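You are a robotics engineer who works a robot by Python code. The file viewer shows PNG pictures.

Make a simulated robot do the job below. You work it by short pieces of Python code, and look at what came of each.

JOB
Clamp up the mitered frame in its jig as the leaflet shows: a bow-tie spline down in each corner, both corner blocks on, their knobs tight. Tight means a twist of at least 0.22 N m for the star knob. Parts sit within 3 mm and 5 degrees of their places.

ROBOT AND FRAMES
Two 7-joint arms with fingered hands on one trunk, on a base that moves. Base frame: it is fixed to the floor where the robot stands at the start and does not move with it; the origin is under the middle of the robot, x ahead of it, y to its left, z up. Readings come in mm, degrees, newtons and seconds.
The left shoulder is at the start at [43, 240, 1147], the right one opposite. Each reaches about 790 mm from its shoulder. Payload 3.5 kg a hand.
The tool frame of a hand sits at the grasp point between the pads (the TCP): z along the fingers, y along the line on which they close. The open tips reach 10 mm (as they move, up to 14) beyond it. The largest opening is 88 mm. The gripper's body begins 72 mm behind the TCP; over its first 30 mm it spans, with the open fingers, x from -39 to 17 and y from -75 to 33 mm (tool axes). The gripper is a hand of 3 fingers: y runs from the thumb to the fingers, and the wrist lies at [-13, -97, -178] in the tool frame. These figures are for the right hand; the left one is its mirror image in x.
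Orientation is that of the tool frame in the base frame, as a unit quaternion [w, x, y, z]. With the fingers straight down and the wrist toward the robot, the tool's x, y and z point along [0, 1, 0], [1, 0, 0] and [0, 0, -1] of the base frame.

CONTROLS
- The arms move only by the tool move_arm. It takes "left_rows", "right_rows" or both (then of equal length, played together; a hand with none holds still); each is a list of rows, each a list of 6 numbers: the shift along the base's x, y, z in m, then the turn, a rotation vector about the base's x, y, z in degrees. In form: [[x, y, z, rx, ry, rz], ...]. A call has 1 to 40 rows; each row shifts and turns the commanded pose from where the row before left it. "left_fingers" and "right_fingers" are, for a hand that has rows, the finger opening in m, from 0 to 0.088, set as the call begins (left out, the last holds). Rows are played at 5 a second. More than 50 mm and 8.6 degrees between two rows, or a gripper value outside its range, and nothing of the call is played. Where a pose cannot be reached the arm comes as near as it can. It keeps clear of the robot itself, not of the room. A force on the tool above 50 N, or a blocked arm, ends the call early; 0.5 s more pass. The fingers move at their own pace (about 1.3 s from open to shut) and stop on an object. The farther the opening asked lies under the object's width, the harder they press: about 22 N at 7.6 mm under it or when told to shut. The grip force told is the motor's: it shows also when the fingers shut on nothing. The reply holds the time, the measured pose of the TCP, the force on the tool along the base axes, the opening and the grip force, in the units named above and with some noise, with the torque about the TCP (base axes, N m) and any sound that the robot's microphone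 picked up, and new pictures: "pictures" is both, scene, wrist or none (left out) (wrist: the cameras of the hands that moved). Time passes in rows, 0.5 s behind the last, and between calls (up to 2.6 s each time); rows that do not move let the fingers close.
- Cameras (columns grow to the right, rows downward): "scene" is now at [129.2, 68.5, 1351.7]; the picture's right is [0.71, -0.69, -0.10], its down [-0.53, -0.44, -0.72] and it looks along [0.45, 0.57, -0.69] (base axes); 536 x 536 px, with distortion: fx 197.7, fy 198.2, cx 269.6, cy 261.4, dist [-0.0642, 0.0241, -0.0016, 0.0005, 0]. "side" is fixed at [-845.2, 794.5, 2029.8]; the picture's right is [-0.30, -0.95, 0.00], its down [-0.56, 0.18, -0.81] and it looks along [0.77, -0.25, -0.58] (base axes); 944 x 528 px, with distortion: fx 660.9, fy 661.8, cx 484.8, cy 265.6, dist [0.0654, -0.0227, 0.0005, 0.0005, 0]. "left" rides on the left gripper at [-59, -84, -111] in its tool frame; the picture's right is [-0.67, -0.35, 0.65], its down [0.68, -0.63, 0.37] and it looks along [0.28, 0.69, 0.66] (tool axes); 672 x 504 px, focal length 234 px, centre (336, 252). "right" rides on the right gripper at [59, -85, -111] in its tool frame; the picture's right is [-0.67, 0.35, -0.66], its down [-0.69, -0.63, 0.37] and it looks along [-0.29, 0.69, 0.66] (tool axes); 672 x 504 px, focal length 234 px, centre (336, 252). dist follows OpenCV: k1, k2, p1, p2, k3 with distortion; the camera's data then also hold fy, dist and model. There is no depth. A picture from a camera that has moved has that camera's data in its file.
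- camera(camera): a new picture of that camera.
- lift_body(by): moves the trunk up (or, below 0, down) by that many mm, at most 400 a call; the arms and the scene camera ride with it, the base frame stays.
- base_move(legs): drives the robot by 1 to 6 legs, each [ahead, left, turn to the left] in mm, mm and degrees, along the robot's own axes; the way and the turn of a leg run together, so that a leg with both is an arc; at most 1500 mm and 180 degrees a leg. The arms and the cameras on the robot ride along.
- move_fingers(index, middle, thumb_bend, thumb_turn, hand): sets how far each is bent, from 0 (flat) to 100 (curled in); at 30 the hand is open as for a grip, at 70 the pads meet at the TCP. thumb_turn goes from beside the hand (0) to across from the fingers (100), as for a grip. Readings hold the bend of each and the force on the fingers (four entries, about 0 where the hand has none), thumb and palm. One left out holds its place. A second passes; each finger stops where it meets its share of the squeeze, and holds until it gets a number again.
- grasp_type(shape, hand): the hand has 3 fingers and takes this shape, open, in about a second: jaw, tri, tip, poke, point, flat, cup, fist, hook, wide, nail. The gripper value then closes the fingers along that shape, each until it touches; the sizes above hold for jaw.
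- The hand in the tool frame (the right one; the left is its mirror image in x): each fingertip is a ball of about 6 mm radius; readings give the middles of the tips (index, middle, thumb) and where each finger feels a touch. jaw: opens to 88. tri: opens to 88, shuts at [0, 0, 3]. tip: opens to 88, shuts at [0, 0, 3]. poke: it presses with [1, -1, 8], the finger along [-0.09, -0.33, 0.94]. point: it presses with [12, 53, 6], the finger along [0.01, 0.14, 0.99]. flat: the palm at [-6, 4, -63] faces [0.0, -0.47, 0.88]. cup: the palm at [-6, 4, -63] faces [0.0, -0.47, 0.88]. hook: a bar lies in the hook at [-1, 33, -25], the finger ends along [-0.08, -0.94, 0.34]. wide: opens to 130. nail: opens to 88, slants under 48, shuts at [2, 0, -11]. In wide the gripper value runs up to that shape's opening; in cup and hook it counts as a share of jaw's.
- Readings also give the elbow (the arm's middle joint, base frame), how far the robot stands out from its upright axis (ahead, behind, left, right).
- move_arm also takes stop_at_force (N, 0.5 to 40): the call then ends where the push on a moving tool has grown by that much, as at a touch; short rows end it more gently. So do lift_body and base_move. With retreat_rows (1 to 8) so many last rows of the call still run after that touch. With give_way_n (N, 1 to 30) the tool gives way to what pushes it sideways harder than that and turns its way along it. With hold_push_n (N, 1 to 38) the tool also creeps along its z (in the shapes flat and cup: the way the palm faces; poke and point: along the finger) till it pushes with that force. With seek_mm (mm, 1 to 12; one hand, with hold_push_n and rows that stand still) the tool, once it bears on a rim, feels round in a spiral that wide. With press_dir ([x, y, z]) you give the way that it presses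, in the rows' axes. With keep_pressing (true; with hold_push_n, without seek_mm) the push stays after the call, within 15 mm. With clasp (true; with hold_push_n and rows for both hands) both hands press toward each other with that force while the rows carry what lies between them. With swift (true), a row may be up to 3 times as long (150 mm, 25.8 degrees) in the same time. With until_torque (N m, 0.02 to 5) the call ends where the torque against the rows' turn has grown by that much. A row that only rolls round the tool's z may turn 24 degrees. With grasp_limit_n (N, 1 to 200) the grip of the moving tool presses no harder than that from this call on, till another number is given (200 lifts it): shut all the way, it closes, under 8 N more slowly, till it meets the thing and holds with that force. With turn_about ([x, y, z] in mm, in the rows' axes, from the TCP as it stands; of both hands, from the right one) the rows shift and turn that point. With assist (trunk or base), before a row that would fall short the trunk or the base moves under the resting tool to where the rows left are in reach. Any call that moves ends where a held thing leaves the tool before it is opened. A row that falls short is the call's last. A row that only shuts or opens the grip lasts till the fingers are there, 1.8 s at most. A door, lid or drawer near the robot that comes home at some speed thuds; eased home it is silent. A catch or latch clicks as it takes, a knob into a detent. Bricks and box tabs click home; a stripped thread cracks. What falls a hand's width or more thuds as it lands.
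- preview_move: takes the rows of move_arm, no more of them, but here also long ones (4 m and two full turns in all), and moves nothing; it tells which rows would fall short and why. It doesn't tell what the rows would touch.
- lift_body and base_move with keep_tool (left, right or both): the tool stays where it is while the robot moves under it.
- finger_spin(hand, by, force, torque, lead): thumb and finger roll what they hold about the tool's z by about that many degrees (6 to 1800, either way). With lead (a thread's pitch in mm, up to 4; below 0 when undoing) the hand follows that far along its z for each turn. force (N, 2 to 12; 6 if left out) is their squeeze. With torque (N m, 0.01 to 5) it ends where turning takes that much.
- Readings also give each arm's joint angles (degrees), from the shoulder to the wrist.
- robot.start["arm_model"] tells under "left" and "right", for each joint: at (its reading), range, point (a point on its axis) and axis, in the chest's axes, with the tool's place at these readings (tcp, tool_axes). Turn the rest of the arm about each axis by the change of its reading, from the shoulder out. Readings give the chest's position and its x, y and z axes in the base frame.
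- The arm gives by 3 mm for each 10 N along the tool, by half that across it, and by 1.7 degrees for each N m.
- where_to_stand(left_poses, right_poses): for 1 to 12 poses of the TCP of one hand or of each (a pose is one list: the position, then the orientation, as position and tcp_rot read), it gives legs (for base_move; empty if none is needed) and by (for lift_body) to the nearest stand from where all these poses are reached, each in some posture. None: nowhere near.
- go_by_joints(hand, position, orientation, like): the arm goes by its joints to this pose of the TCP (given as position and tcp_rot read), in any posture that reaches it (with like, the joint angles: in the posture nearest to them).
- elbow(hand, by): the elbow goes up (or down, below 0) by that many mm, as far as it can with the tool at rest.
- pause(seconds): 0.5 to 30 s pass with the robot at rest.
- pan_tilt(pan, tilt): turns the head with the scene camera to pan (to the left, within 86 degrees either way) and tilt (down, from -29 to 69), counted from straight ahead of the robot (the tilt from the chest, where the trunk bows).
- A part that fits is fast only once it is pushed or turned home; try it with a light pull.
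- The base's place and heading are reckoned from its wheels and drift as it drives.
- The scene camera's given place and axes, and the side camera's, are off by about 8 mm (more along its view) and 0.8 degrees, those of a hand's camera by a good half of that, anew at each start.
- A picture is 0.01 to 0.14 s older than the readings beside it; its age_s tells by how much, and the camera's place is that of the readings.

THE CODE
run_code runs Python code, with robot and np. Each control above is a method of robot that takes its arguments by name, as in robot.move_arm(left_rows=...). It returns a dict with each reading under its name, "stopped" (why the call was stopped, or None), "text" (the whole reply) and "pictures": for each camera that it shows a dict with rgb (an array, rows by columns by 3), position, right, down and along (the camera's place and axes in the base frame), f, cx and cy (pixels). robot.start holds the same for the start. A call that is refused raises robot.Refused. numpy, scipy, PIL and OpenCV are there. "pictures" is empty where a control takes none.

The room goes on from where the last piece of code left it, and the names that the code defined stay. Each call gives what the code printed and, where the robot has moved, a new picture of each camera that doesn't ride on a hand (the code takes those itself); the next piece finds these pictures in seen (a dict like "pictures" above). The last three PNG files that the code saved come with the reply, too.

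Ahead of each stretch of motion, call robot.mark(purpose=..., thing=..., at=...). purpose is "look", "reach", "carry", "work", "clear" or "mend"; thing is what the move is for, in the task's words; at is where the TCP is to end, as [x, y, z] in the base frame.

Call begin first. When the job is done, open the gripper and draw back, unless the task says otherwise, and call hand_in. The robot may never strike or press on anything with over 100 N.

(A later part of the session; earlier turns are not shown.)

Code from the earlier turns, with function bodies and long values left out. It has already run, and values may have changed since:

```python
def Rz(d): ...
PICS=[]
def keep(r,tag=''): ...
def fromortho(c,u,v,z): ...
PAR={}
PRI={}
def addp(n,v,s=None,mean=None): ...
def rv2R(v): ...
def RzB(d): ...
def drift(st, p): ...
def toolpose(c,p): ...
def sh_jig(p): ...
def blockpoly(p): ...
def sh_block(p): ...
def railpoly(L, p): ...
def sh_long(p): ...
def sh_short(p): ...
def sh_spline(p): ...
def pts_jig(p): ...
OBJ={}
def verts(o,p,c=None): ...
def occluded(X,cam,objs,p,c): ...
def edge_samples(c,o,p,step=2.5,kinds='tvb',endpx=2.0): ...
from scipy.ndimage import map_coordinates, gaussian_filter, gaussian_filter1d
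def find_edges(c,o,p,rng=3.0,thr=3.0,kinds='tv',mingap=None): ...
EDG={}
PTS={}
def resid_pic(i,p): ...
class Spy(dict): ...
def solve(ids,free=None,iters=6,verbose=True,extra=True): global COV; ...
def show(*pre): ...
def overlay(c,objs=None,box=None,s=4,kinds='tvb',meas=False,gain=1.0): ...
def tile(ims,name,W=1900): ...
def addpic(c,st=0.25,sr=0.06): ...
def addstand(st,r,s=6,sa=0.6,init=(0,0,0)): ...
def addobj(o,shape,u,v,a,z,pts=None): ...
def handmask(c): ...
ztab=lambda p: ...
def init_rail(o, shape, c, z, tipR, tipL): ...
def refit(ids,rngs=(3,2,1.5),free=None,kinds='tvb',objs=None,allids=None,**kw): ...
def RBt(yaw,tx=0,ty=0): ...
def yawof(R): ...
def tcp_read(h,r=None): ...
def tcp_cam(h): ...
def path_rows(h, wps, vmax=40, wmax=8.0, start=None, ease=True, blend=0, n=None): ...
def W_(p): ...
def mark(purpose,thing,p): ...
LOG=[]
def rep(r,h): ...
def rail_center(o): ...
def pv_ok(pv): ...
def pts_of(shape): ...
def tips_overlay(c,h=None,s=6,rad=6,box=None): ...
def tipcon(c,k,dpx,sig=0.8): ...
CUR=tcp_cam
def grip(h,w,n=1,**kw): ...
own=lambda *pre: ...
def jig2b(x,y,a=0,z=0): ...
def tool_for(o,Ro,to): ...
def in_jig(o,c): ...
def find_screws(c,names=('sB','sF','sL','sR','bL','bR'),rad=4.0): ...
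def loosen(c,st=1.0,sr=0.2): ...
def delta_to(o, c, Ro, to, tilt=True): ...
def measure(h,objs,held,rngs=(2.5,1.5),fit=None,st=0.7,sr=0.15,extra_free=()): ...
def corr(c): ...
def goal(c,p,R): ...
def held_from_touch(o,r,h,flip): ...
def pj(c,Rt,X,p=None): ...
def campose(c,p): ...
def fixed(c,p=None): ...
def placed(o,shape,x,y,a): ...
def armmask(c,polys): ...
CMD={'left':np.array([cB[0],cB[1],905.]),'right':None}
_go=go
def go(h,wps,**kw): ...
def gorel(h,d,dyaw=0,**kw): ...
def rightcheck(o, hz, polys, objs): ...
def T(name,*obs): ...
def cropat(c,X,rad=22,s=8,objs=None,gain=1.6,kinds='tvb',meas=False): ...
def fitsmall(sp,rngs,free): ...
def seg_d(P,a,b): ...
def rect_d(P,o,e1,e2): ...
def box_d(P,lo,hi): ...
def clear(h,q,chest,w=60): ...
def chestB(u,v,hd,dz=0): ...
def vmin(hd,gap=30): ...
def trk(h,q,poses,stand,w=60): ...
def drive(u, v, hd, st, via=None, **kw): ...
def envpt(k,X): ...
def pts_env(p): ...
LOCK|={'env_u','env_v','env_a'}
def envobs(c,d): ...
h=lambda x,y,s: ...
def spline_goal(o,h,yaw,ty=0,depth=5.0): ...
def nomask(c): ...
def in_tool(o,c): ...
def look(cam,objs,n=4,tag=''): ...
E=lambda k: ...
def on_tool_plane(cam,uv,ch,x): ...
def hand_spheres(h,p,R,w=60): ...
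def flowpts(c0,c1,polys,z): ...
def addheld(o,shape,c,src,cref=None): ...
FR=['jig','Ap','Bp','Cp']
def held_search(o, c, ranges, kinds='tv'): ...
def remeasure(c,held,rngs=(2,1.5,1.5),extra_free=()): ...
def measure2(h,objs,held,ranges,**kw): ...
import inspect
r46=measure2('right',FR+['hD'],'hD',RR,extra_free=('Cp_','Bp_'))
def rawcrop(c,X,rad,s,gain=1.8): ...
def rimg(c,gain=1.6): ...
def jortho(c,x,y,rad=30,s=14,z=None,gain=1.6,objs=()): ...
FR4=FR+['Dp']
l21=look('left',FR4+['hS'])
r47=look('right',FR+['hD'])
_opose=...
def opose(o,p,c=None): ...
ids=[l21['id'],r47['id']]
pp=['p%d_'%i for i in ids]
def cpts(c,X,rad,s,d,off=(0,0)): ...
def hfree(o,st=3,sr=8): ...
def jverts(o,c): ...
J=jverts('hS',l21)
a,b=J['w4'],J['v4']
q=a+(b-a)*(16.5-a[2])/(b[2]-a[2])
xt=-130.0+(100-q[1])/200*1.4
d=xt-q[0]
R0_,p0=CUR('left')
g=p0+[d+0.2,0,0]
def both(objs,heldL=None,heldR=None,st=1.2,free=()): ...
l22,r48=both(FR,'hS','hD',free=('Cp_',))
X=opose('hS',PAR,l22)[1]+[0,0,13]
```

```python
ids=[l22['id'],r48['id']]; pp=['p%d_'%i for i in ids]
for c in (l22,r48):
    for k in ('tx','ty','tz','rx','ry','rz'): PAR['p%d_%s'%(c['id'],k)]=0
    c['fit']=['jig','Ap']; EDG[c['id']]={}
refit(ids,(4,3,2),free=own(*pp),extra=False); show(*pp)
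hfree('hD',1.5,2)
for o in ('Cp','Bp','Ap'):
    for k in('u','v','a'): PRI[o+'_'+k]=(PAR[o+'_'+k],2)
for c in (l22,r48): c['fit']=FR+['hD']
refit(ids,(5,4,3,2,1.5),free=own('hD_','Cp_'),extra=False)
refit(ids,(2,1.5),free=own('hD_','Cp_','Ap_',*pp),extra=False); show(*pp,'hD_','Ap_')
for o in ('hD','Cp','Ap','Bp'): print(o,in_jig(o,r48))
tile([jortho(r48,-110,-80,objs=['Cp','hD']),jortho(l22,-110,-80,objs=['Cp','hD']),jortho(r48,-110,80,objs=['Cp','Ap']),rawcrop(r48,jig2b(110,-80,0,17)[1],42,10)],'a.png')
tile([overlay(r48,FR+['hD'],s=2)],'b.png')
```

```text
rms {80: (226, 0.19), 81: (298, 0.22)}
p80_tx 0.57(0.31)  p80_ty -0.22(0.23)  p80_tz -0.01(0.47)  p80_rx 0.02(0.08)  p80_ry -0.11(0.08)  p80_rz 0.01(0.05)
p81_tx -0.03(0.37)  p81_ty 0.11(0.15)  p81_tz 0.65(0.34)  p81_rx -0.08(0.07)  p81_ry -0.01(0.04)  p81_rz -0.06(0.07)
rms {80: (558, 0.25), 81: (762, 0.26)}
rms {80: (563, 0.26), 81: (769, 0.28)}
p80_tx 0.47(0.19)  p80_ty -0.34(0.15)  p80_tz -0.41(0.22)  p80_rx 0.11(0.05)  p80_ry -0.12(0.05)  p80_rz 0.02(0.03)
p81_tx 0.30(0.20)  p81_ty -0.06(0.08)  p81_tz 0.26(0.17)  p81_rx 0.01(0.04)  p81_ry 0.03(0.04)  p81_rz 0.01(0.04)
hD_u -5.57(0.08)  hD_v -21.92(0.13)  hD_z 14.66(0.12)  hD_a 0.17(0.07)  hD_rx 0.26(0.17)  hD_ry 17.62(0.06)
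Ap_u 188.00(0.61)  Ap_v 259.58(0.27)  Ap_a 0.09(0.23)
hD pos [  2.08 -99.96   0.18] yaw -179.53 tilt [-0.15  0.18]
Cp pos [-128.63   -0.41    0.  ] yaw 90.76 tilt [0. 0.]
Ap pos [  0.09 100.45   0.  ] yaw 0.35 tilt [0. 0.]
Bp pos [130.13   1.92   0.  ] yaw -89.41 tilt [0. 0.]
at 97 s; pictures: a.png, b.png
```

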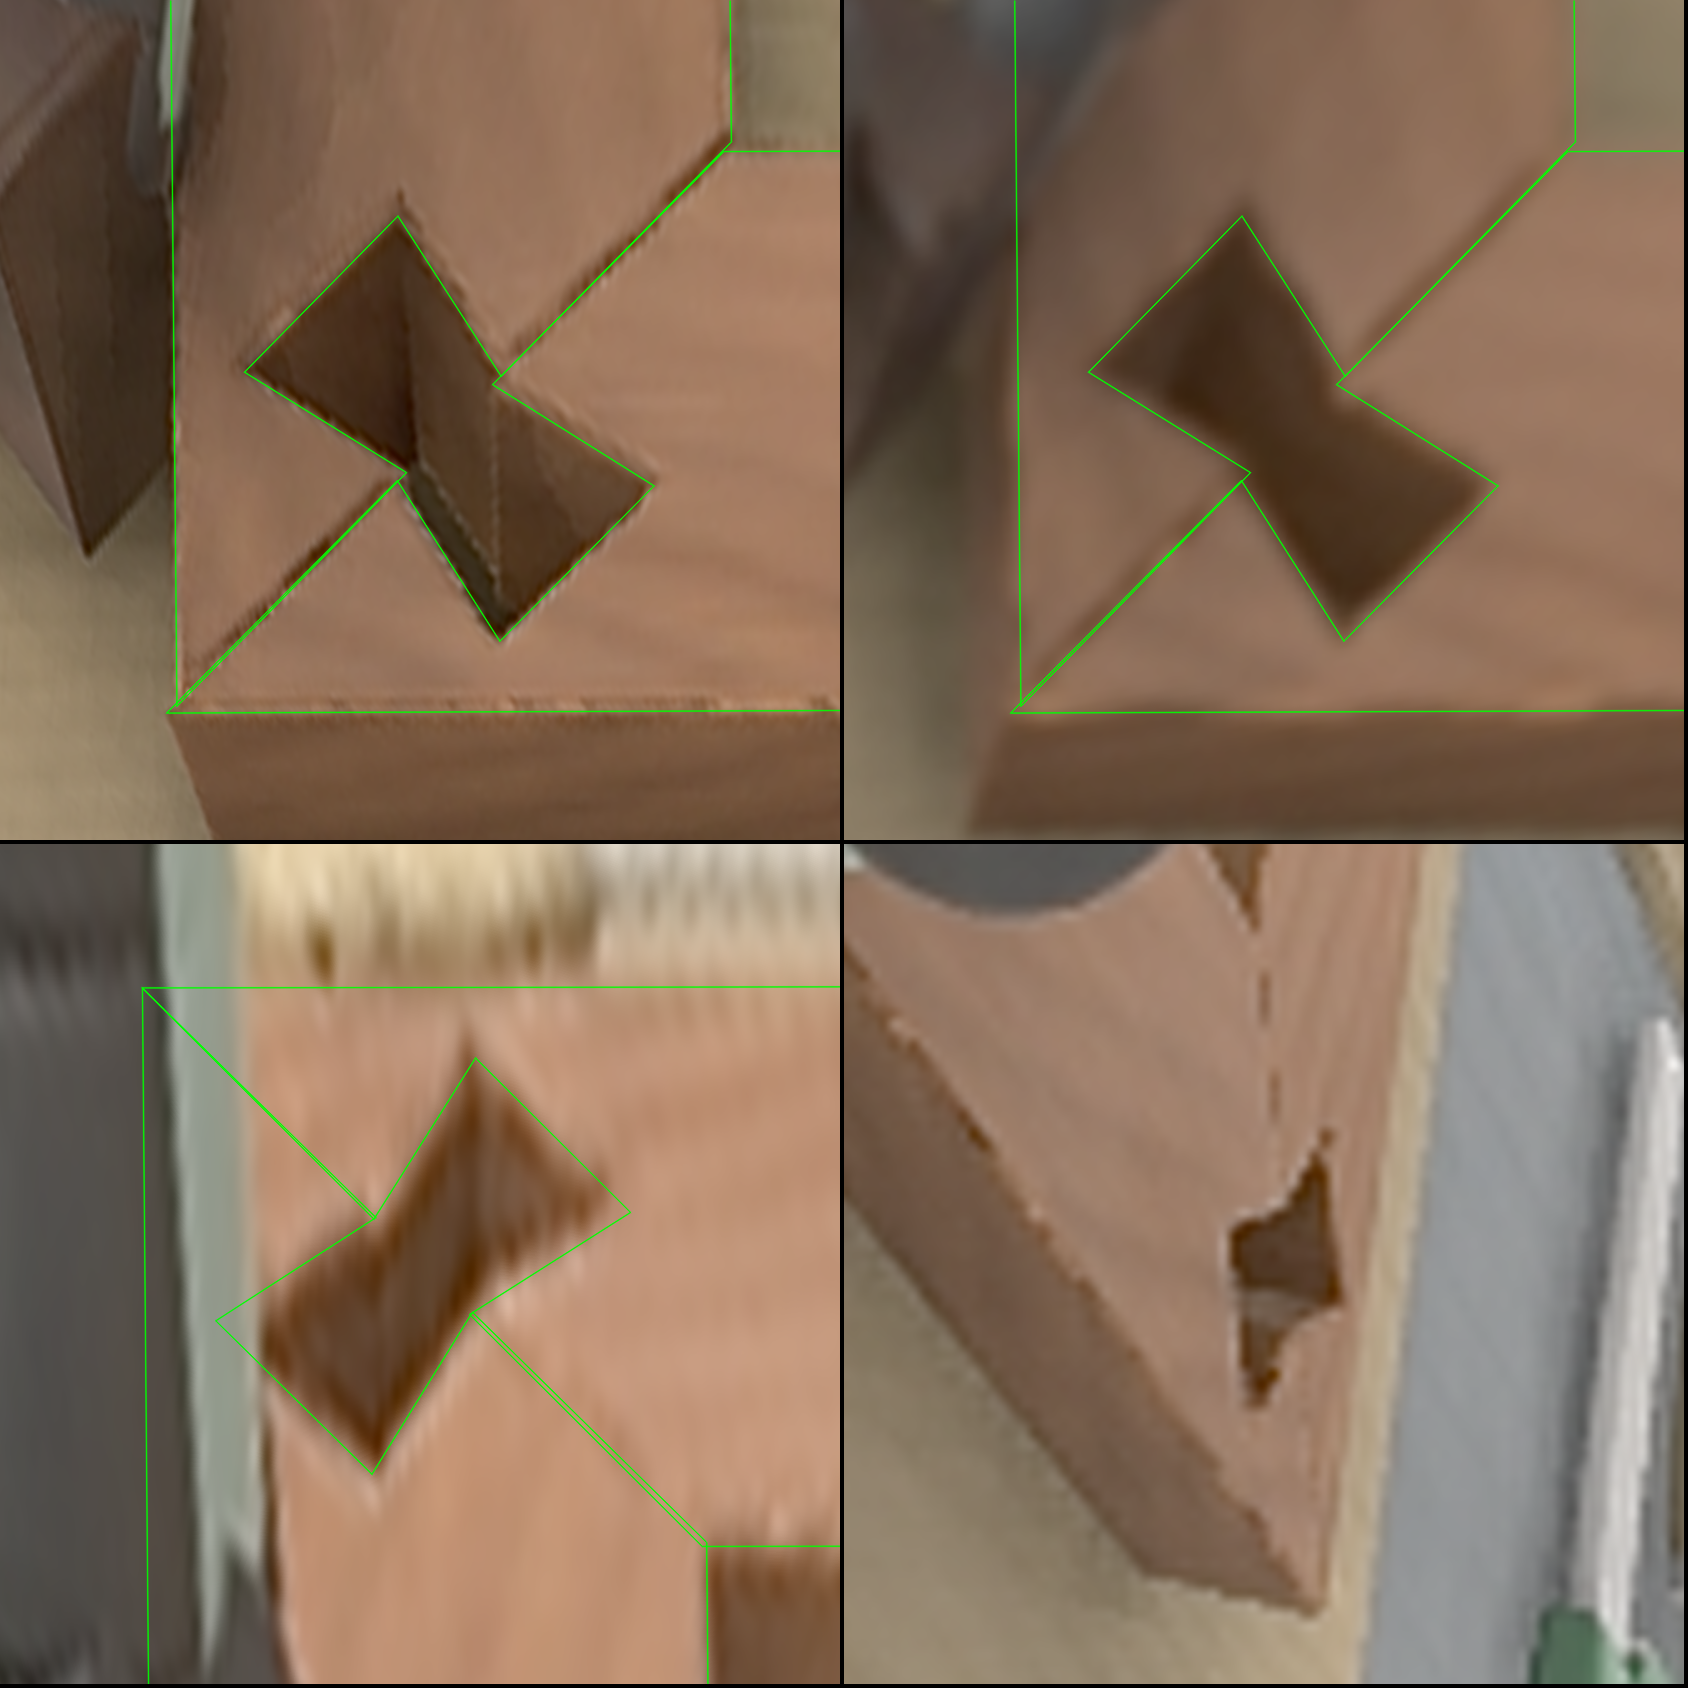

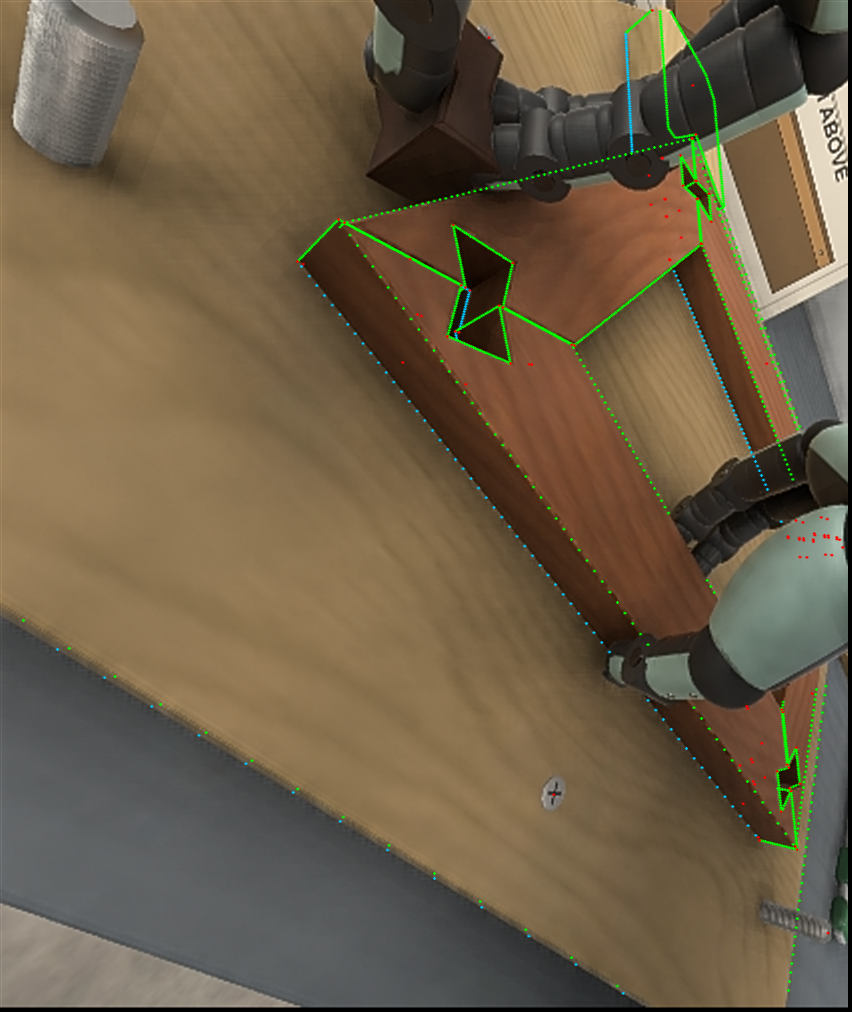

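```python
def multi_search(o,cs,ranges,iters=7,N=1200):
    D=[]
    for c in cs:
        img=np.asarray(c['rgb'],np.float32); img=255*(img/255)**0.6
        gx=np.stack([gaussian_filter(img[...,k],1.0,order=(0,1)) for k in range(3)],-1); gy=np.stack([gaussian_filter(img[...,k],1.0,order=(1,0)) for k in range(3)],-1)
        e=edge_samples(c,o,PAR,kinds='tvb',step=1.5); D.append((c,e,campose(c,PAR),gx,gy))
    keys=list(ranges); x0=np.array([PAR[o+'_'+k] for k in keys]); sg=np.array([ranges[k] for k in keys])
    def score(x):
        for k,v in zip(keys,x): PAR[o+'_'+k]=v
        s=0;n=0
        for c,e,Rt,gx,gy in D:
            if not len(e['I']): continue
            V=verts(o,PAR,c); w=pj(c,Rt,V[e['I']]+e['T'][:,None]*(V[e['J']]-V[e['I']])); u=np.clip(w[:,0].round().astype(int),0,gx.shape[1]-1); v=np.clip(w[:,1].round().astype(int),0,gx.shape[0]-1)
            g=np.linalg.norm(gx[v,u]*e['N'][:,:1]+gy[v,u]*e['N'][:,1:],axis=1); s+=np.sqrt(np.minimum(g,25)).sum(); n+=len(g)
        return s/n-0.01*(((x-x0)/sg)**2).sum()
    rng=np.random.default_rng(0); pop=x0+rng.normal(size=(N,len(keys)))*sg; pop[0]=x0
    for it in range(iters):
        s=np.array([score(x) for x in pop]); b=pop[np.argsort(-s)[:25]]; best=s.max()
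        pop=np.vstack([b,b[rng.integers(0,25,350)]+rng.normal(size=(350,len(keys)))*sg*0.4*0.7**it])
    score(b[0]); return best
RS=dict(u=1.0,v=1.0,z=0.8,a=3,rx=2,ry=3)
def fit_spline(o,cs,ranges=RS,search=True):
    if search: print('search %.2f'%multi_search(o,cs,ranges))
    hfree(o,1.0,3)
    ids=[c['id'] for c in cs]
    for rg in (2,1.5):
        for c in cs: EDG.setdefault(c['id'],{})[o]=find_edges(c,o,PAR,rng=rg,kinds='tvb',thr=2)
        solve(ids,free=own(o+'_'),iters=3,verbose=False,extra=False)
    show(o+'_'); print('  in jig:',in_jig(o,cs[0]))
    X=opose(o,PAR,cs[0])[1]+[0,0,10]
    return [cropat(c,X,55,8,[o],gain=1.9) for c in cs]
ims=fit_spline('hS',[l22,r48]); tile(ims,'a.png')
def camat(h,p,R):
    c=PICS[max(i for i in range(len(PICS)) if PICS[i]['cam']==h)]; Rc,tc,K=campose(c,PAR); Rt,tt=toolpose(c,PAR); dR=R@Rt.T
    return c,(dR@Rc,p+dR@(tc-tt),K)
slot=lambda sx,sy,z=17.4: jig2b(110*sx,80*sy,0,z)[1]
for p,R in [((200,95,935),RBt(15,0,-12)),((215,110,935),RBt(25,0,-10)),((215,130,935),RBt(30,0,0)),((200,110,935),RBt(0,0,-17))]:
    c,Rt=camat('right',np.array(p,float),R); print(p,Rt[1].round(0),[pj(c,Rt,slot(*s)).round(0) for s in [(-1,-1),(-1,-1,47),(-1,1),(-1,1,47),(1,1),(1,-1)]])
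```

```text
search 3.15
hS_u 5.44(0.27)  hS_v -2.76(0.16)  hS_z 23.91(0.20)  hS_a -6.63(0.40)  hS_rx 3.86(0.33)  hS_ry 8.24(0.31)
  in jig: pos [-144.76  -62.48    4.09] yaw 141.57 tilt [ 8.54 -3.18]
(200, 95, 935) [ 140.  -14. 1034.] [array([182., 146.]), array([205., 119.]), array([319., 139.]), array([340., 125.]), array([389., 301.]), array([332., 415.])]
(215, 110, 935) [ 178.   -7. 1037.] [array([179., 123.]), array([199.,  92.]), array([325., 149.]), array([345., 136.]), array([387., 320.]), array([303., 434.])]
(215, 130, 935) [ 205.   20. 1049.] [array([162., 149.]), array([171., 116.]), array([321., 167.]), array([338., 151.]), array([401., 342.]), array([286., 475.])]
(200, 110, 935) [ 106.   20. 1026.] [array([ 97., 160.]), array([120., 130.]), array([284., 100.]), array([309.,  82.]), array([373., 275.]), array([331., 403.])]
at 97 s; pictures: a.png
```

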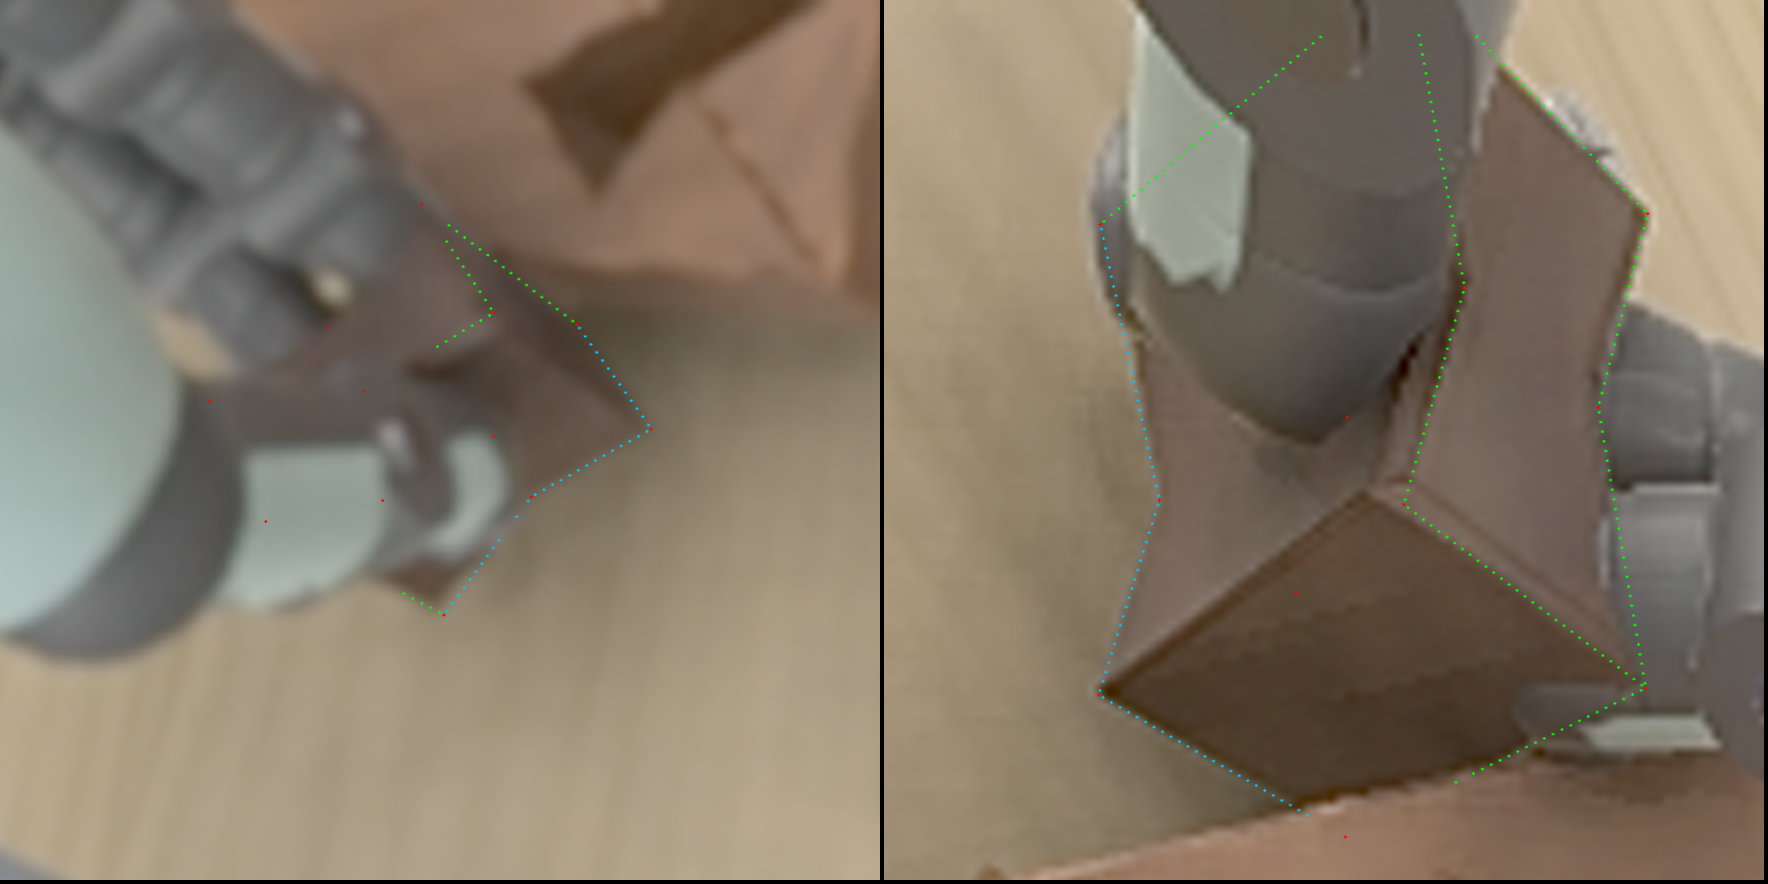

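```python
R_,t_=opose('hD',PAR,r48); PAR['Dp_u'],PAR['Dp_v'],PAR['Dp_a']=t_[0],t_[1],np.degrees(np.arctan2(R_[1,0],R_[0,0]))
Rj,tj=opose('jig',PAR); R_,t_=jig2b(131.6,0.0,-89.1); PAR['Bp_u'],PAR['Bp_v'],PAR['Bp_a']=t_[0],t_[1],np.degrees(np.arctan2(R_[1,0],R_[0,0]))
CORN={'FL':('Dp','Cp',-1,-1),'FR':('Dp','Bp',1,-1),'BL':('Ap','Cp',-1,1),'BR':('Ap','Bp',1,1)}
def slotpose(k,verbose=True):
    a,b,sx,sy=CORN[k]; nom=jig2b(110*sx,80*sy)[1]; H=[]
    for o,L in ((a,PAR['rL']),(b,PAR['rS'])):
        R,t=opose(o,PAR); q=PAR['slP']/2**.5
        s=min((1,-1),key=lambda s:np.linalg.norm(R@[s*(L/2-q),-q,0]+t-nom))
        H.append((R@[s*(L/2-q),-q,0]+t,R@np.array([-s,1,0])/2**.5))
    (p1,d1),(p2,d2)=H; d=(d1-d2)/np.linalg.norm(d1-d2); n=np.array([-d[1],d[0],0]); gap=(p1-p2)@d; off=(p1-p2)@n
    ang=np.degrees(np.arctan2(d[1],d[0]))+0.6*np.degrees(off/2/12.85); cen=(p1+p2)/2
    if verbose: print(k,'centre',cen.round(2),'ang %.1f gap %.2f offset %.2f'%(ang,gap,off))
    return cen,ang
for k in CORN: slotpose(k)
def slotgoal(k,o,c,z):
    cen,ang=slotpose(k,False); R,t=opose(o,PAR,c); return cen+[0,0,z],ang
def go2(wl,wr,fl=None,fr=None,lagl=0,lagr=0,hold=1,kl={},kr={},**kw):
    rows={}
    for hh,w,lag,k in (('left',wl,lagl,kl),('right',wr,lagr,kr)): rows[hh]=[[0.]*6]*lag+path_rows(hh,w,**k)
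    n=max(len(r) for r in rows.values())+hold
    a={hh+'_rows':r+[[0.]*6]*(n-len(r)) for hh,r in rows.items()}
    pv=robot.preview_move(**a); print('preview:',pv['text'][:300].replace('\n',' '))
    if 'short' in pv['text'] and not pv_ok(pv): raise RuntimeError('falls short')
    if fl is not None: a['left_fingers']=fl/1000
    if fr is not None: a['right_fingers']=fr/1000
    r=robot.move_arm(**a,**kw); keep(r); LOG.append(r); rep(r,'left'); rep(r,'right'); CMD['left']=CMD['right']=None; return r
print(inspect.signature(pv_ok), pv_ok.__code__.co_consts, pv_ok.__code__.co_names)
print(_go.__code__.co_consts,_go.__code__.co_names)
```

```text
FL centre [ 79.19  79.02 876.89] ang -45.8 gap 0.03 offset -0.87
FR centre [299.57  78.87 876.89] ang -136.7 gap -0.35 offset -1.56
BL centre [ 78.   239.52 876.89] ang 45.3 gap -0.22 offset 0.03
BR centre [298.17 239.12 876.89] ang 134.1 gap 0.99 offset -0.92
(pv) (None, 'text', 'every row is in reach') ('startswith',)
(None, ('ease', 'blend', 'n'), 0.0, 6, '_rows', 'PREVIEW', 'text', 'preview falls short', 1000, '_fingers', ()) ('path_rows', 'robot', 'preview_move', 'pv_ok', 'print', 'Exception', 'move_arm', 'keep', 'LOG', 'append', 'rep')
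at 97 s; pictures: none, as the robot has not moved
```

```python
def go2(wl,wr,fl=None,fr=None,lagl=0,lagr=0,hold=1,kl={},kr={},**kw):
    rows={}
    for hh,w,lag,k in (('left',wl,lagl,kl),('right',wr,lagr,kr)): rows[hh]=[[0.]*6]*lag+path_rows(hh,w,**k)
    n=max(len(r) for r in rows.values())+hold
    a={hh+'_rows':r+[[0.]*6]*(n-len(r)) for hh,r in rows.items()}
    pv=robot.preview_move(**a)
    if not pv_ok(pv): print(pv['text'][:900]); raise RuntimeError('falls short')
    if fl is not None: a['left_fingers']=fl/1000
    if fr is not None: a['right_fingers']=fr/1000
    r=robot.move_arm(**a,**kw); keep(r); LOG.append(r); rep(r,'left'); rep(r,'right'); CMD['left']=CMD['right']=None; return r
PAR['hS_rx']=2.0; PAR['hS_v']=-2.3
cen,ang=slotpose('FL'); g,Rg=delta_to('hS',l22,RzB(ang+180),cen+[0,0,17.4+4.5])
R0_,p0=CUR('left'); Rr,pr=CUR('right'); print(g.round(1),yawof(Rg),Rg[:,2].round(2))
mark('carry','bow-tie spline (front left)',g)
wl=[(p0+[-3,0,6],R0_,6),(p0+[-2,0,26],R0_,12),(g+[0,0,6],Rg,14),(g,Rg,6)]
wr=[(pr+[0,0,26],Rr,14),(np.array([215,115,938.]),RBt(25,0,-8),20)]
go2(wl,wr,fr=58,lagr=2,kl=dict(blend=4),kr=dict(blend=10))
l23,r49=both(FR4,'hS',None,free=('Dp_','Cp_'))
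for o in FR4[1:]: print(o,in_jig(o,r49))
ims=fit_spline('hS',[l23,r49]); slotpose('FL')
tile(ims+[jortho(r49,-110,-80,objs=['Cp','Dp']),jortho(r49,110,-80,objs=['Bp','Dp'])],'a.png')
tile([overlay(r49,FR4,s=2)],'b.png')
```

```text
FL centre [ 79.19  79.02 876.89] ang -45.8 gap 0.03 offset -0.87
[ 80.9  78.5 923.5] -52.33613566671459 [ 0.11 -0.09 -0.99]
t 100.4 left p [ 83.4  80.1 924.6] yaw -52.20 zax [ 0.11 -0.1 ] | cam [ 82.3  78.2 922.4] -52.29 | F [ 0.   0.1 -0.3] T [-0.   -0.03 -0.02] w 4.4 g 9.2 q [ 64  29 -49 105  80 -84  51] stopped None
  >> left_touch: [[-5.2, 5.3, 3.4], [8.5, 3.8, 2.5], [-0.3, -6.1, 3.4]]
  >> left joints allow a turn about the tool's z of: [120.0, -80.0]
  >> right joints allow a turn about the tool's z of: [350.0, -20.0]
t 100.4 right p [216.5 115.9 936.6] yaw 25.23 zax [0.12 0.06] | cam [216.2 116.1 938.3] 25.35 | F [-0.   0.7  0.4] T [ 0.    0.   -0.01] w 57.8 g 0.0 q [ 103   73 -104  123 -142   55 -132] stopped None
  >> left_touch: [[-5.2, 5.3, 3.4], [8.5, 3.8, 2.5], [-0.3, -6.1, 3.4]]
  >> left joints allow a turn about the tool's z of: [120.0, -80.0]
  >> right joints allow a turn about the tool's z of: [350.0, -20.0]
rms {82: (563, 0.21), 83: (864, 0.22)}
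rms {82: (554, 0.22), 83: (863, 0.22)}
p82_tx -0.11(0.23)  p82_ty 0.42(0.21)  p82_tz 1.64(0.25)  p82_rx -0.02(0.05)  p82_ry -0.22(0.05)  p82_rz 0.05(0.04)
p83_tx -0.23(0.23)  p83_ty -0.59(0.13)  p83_tz -0.76(0.10)  p83_rx 0.03(0.04)  p83_ry 0.08(0.04)  p83_rz -0.02(0.03)
Ap pos [  0.09 100.45   0.  ] yaw 0.35 tilt [0. 0.]
Bp pos [131.6  -0.    0. ] yaw -89.10 tilt [0. 0.]
Cp pos [-128.62   -1.23    0.  ] yaw 90.71 tilt [0. 0.]
Dp pos [   2.11 -100.33    0.  ] yaw -179.35 tilt [0. 0.]
search 3.53
hS_u 4.45(0.20)  hS_v -2.74(0.16)  hS_z 23.81(0.19)  hS_a -8.00(0.34)  hS_rx 2.57(0.45)  hS_ry 8.32(0.44)
  in jig: pos [-106.65  -81.4    23.01] yaw 135.83 tilt [0.48 0.46]
FL centre [ 79.15  78.25 876.89] ang -45.6 gap -0.03 offset -0.75
at 100 s; pictures: scene, side, a.png, b.png
```

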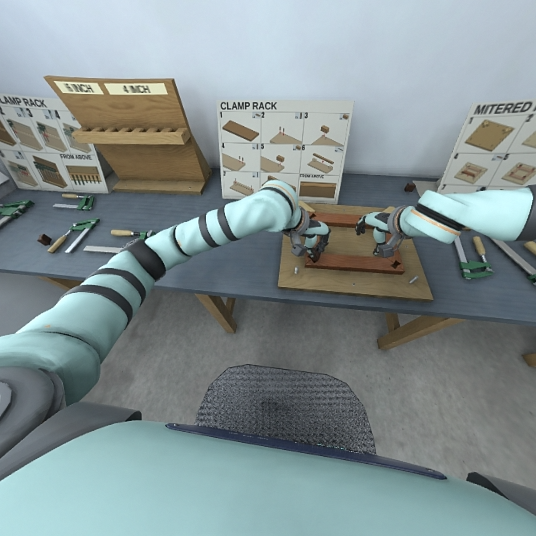

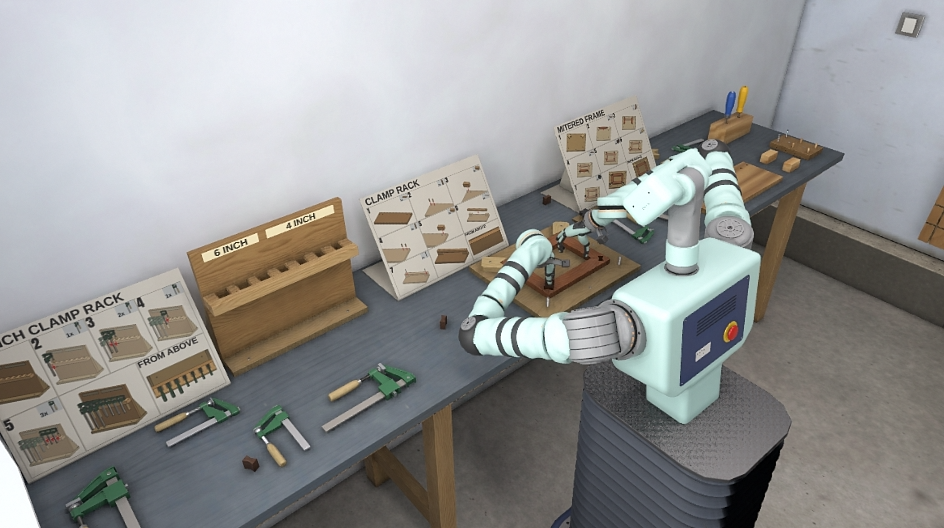

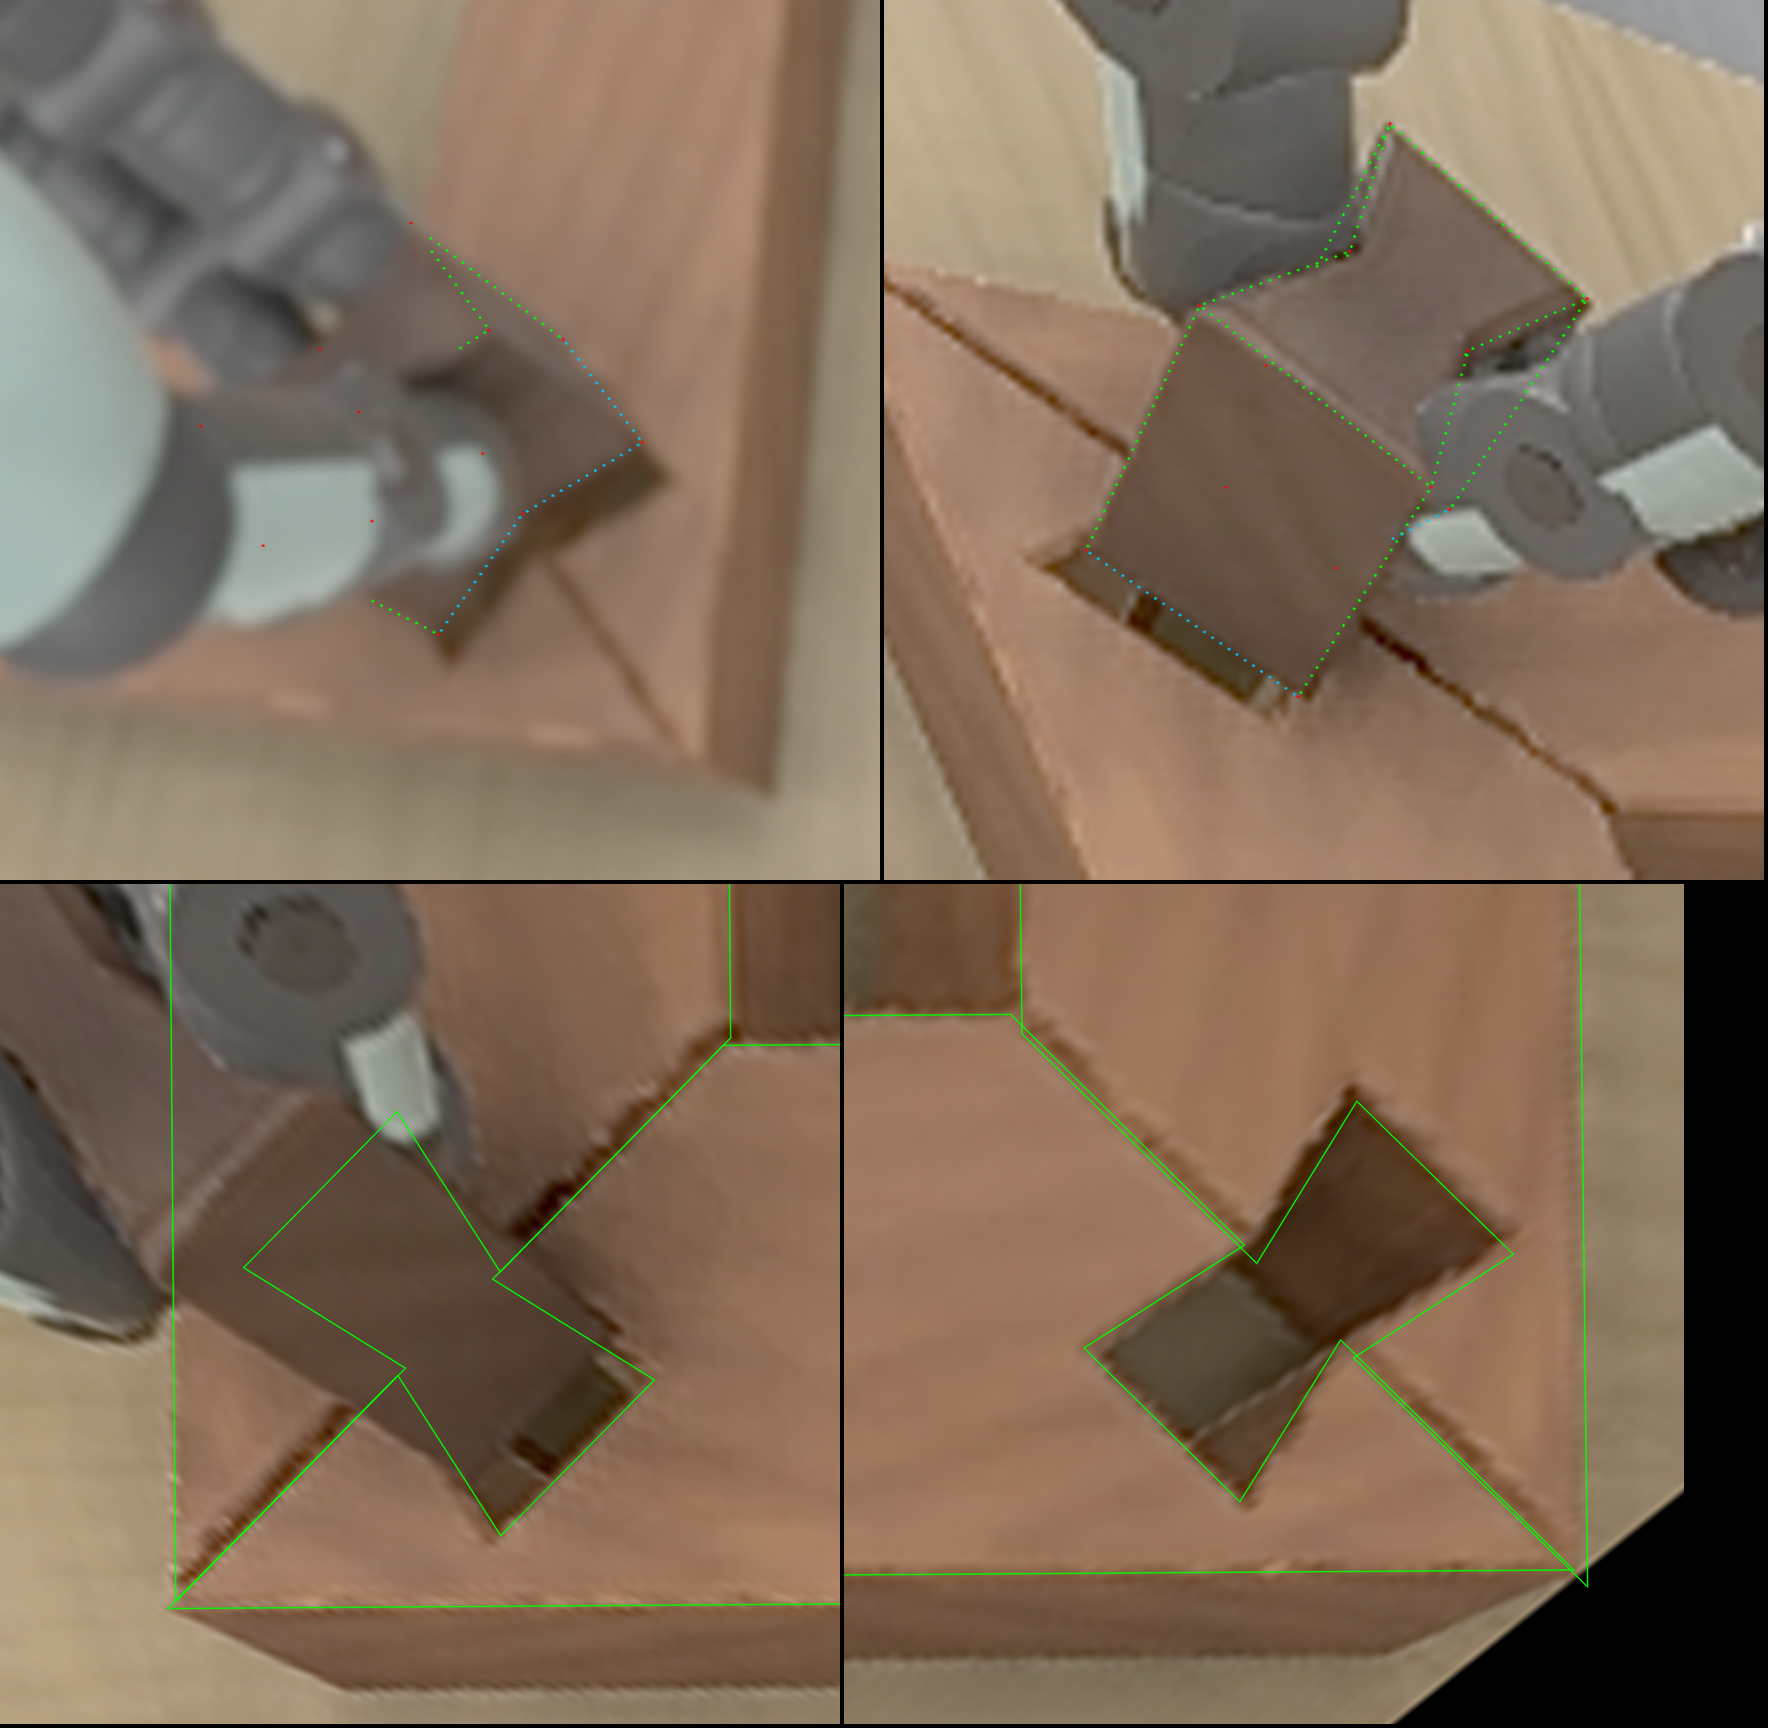

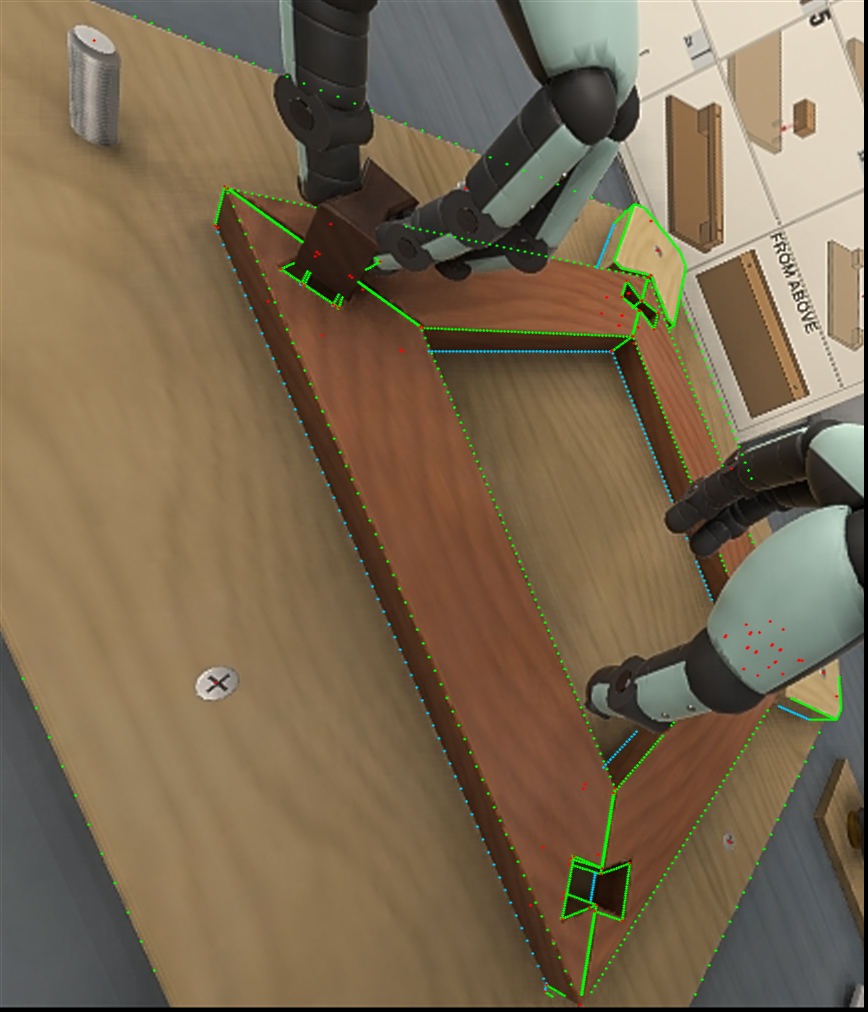

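```python
def refit_frame(cs,objs=('Ap','Bp','Cp','Dp'),rngs=(2,1.5,1.5)):
    ids=[c['id'] for c in cs]; pp=['p%d_'%i for i in ids]
    for o in objs:
        for k in('u','v'): PRI[o+'_'+k]=(PAR[o+'_'+k],1.0)
        PRI[o+'_a']=(PAR[o+'_a'],0.6)
    refit(ids,rngs,free=own(*[o+'_' for o in objs],*pp),extra=False)
    for o in objs: print(o,in_jig(o,cs[0]))
    for k in CORN: slotpose(k)
refit_frame([l23,r49])
fit_spline('hS',[l23,r49],search=False)
cen,ang=slotpose('FL'); g,Rg=delta_to('hS',l23,RzB(ang+180),cen+[0,0,17.4+1.2]); print((g-CUR('left')[1]).round(2))
go('left',[(g,Rg)],n=2,hold=1)
l24,r50=both(FR4,'hS',None)
ims=fit_spline('hS',[l24,r50]); print(opose('hS',PAR,l24)[1]-cen)
X=opose('hS',PAR,l24)[1]+[0,0,10]
tile(ims+[rawcrop(l24,X,55,8),rawcrop(r50,X,55,8)],'a.png')
```

```text
rms {82: (577, 0.21), 83: (950, 0.2)}
rms {82: (578, 0.22), 83: (951, 0.2)}
Ap pos [  0.66 100.87   0.  ] yaw -0.16 tilt [0. 0.]
Bp pos [131.59   0.95   0.  ] yaw -89.53 tilt [0. 0.]
Cp pos [-128.72   -1.19    0.  ] yaw 90.72 tilt [0. 0.]
Dp pos [   2.04 -100.28    0.  ] yaw -179.36 tilt [0. 0.]
FL centre [ 79.07  78.3  876.89] ang -45.5 gap -0.03 offset -0.73
FR centre [299.22  79.42 876.89] ang -135.3 gap 0.07 offset -0.44
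BL centre [ 78.17 239.83 876.89] ang 46.7 gap 1.63 offset 1.26
BR centre [298.66 239.4  876.89] ang 135.4 gap -0.04 offset 0.40
hS_u 4.47(0.21)  hS_v -2.72(0.16)  hS_z 23.79(0.19)  hS_a -7.90(0.34)  hS_rx 2.49(0.45)  hS_ry 8.33(0.44)
  in jig: pos [-106.69  -81.31   23.01] yaw 135.74 tilt [0.42 0.39]
FL centre [ 79.07  78.3  876.89] ang -45.5 gap -0.03 offset -0.73
[-1.51 -0.19 -4.39]
t 101.1 left p [ 81.1  79.  920.8] yaw -53.04 zax [ 0.12 -0.09] | cam [ 81.7  79.3 920.2] -53.22 | F [-0.1  0.8 -0.8] T [-0.02  0.04 -0.01] w 4.9 g 9.7 q [ 63  29 -49 106  79 -83  49] stopped None
  >> left_touch: [[-5.1, 5.9, 2.4], [8.7, 3.9, 2.2], [0.9, -6.3, 2.7]]
  >> left joints allow a turn about the tool's z of: [120.0, -80.0]
rms {84: (570, 0.2), 85: (862, 0.2)}
rms {84: (571, 0.21), 85: (859, 0.2)}
p84_tx -0.63(0.17)  p84_ty -0.67(0.16)  p84_tz 0.10(0.22)  p84_rx 0.00(0.05)  p84_ry -0.12(0.04)  p84_rz 0.08(0.03)
p85_tx -0.07(0.19)  p85_ty -0.69(0.09)  p85_tz -0.85(0.08)  p85_rx 0.05(0.03)  p85_ry 0.13(0.04)  p85_rz -0.00(0.02)
search 3.58
hS_u 4.45(0.20)  hS_v -3.04(0.16)  hS_z 23.55(0.19)  hS_a -8.30(0.34)  hS_rx 2.81(0.47)  hS_ry 8.24(0.45)
  in jig: pos [-108.15  -81.24   19.45] yaw 135.21 tilt [0.25 0.18]
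[-0.13  0.07 19.45]
at 101 s; pictures: scene, side, a.png
```

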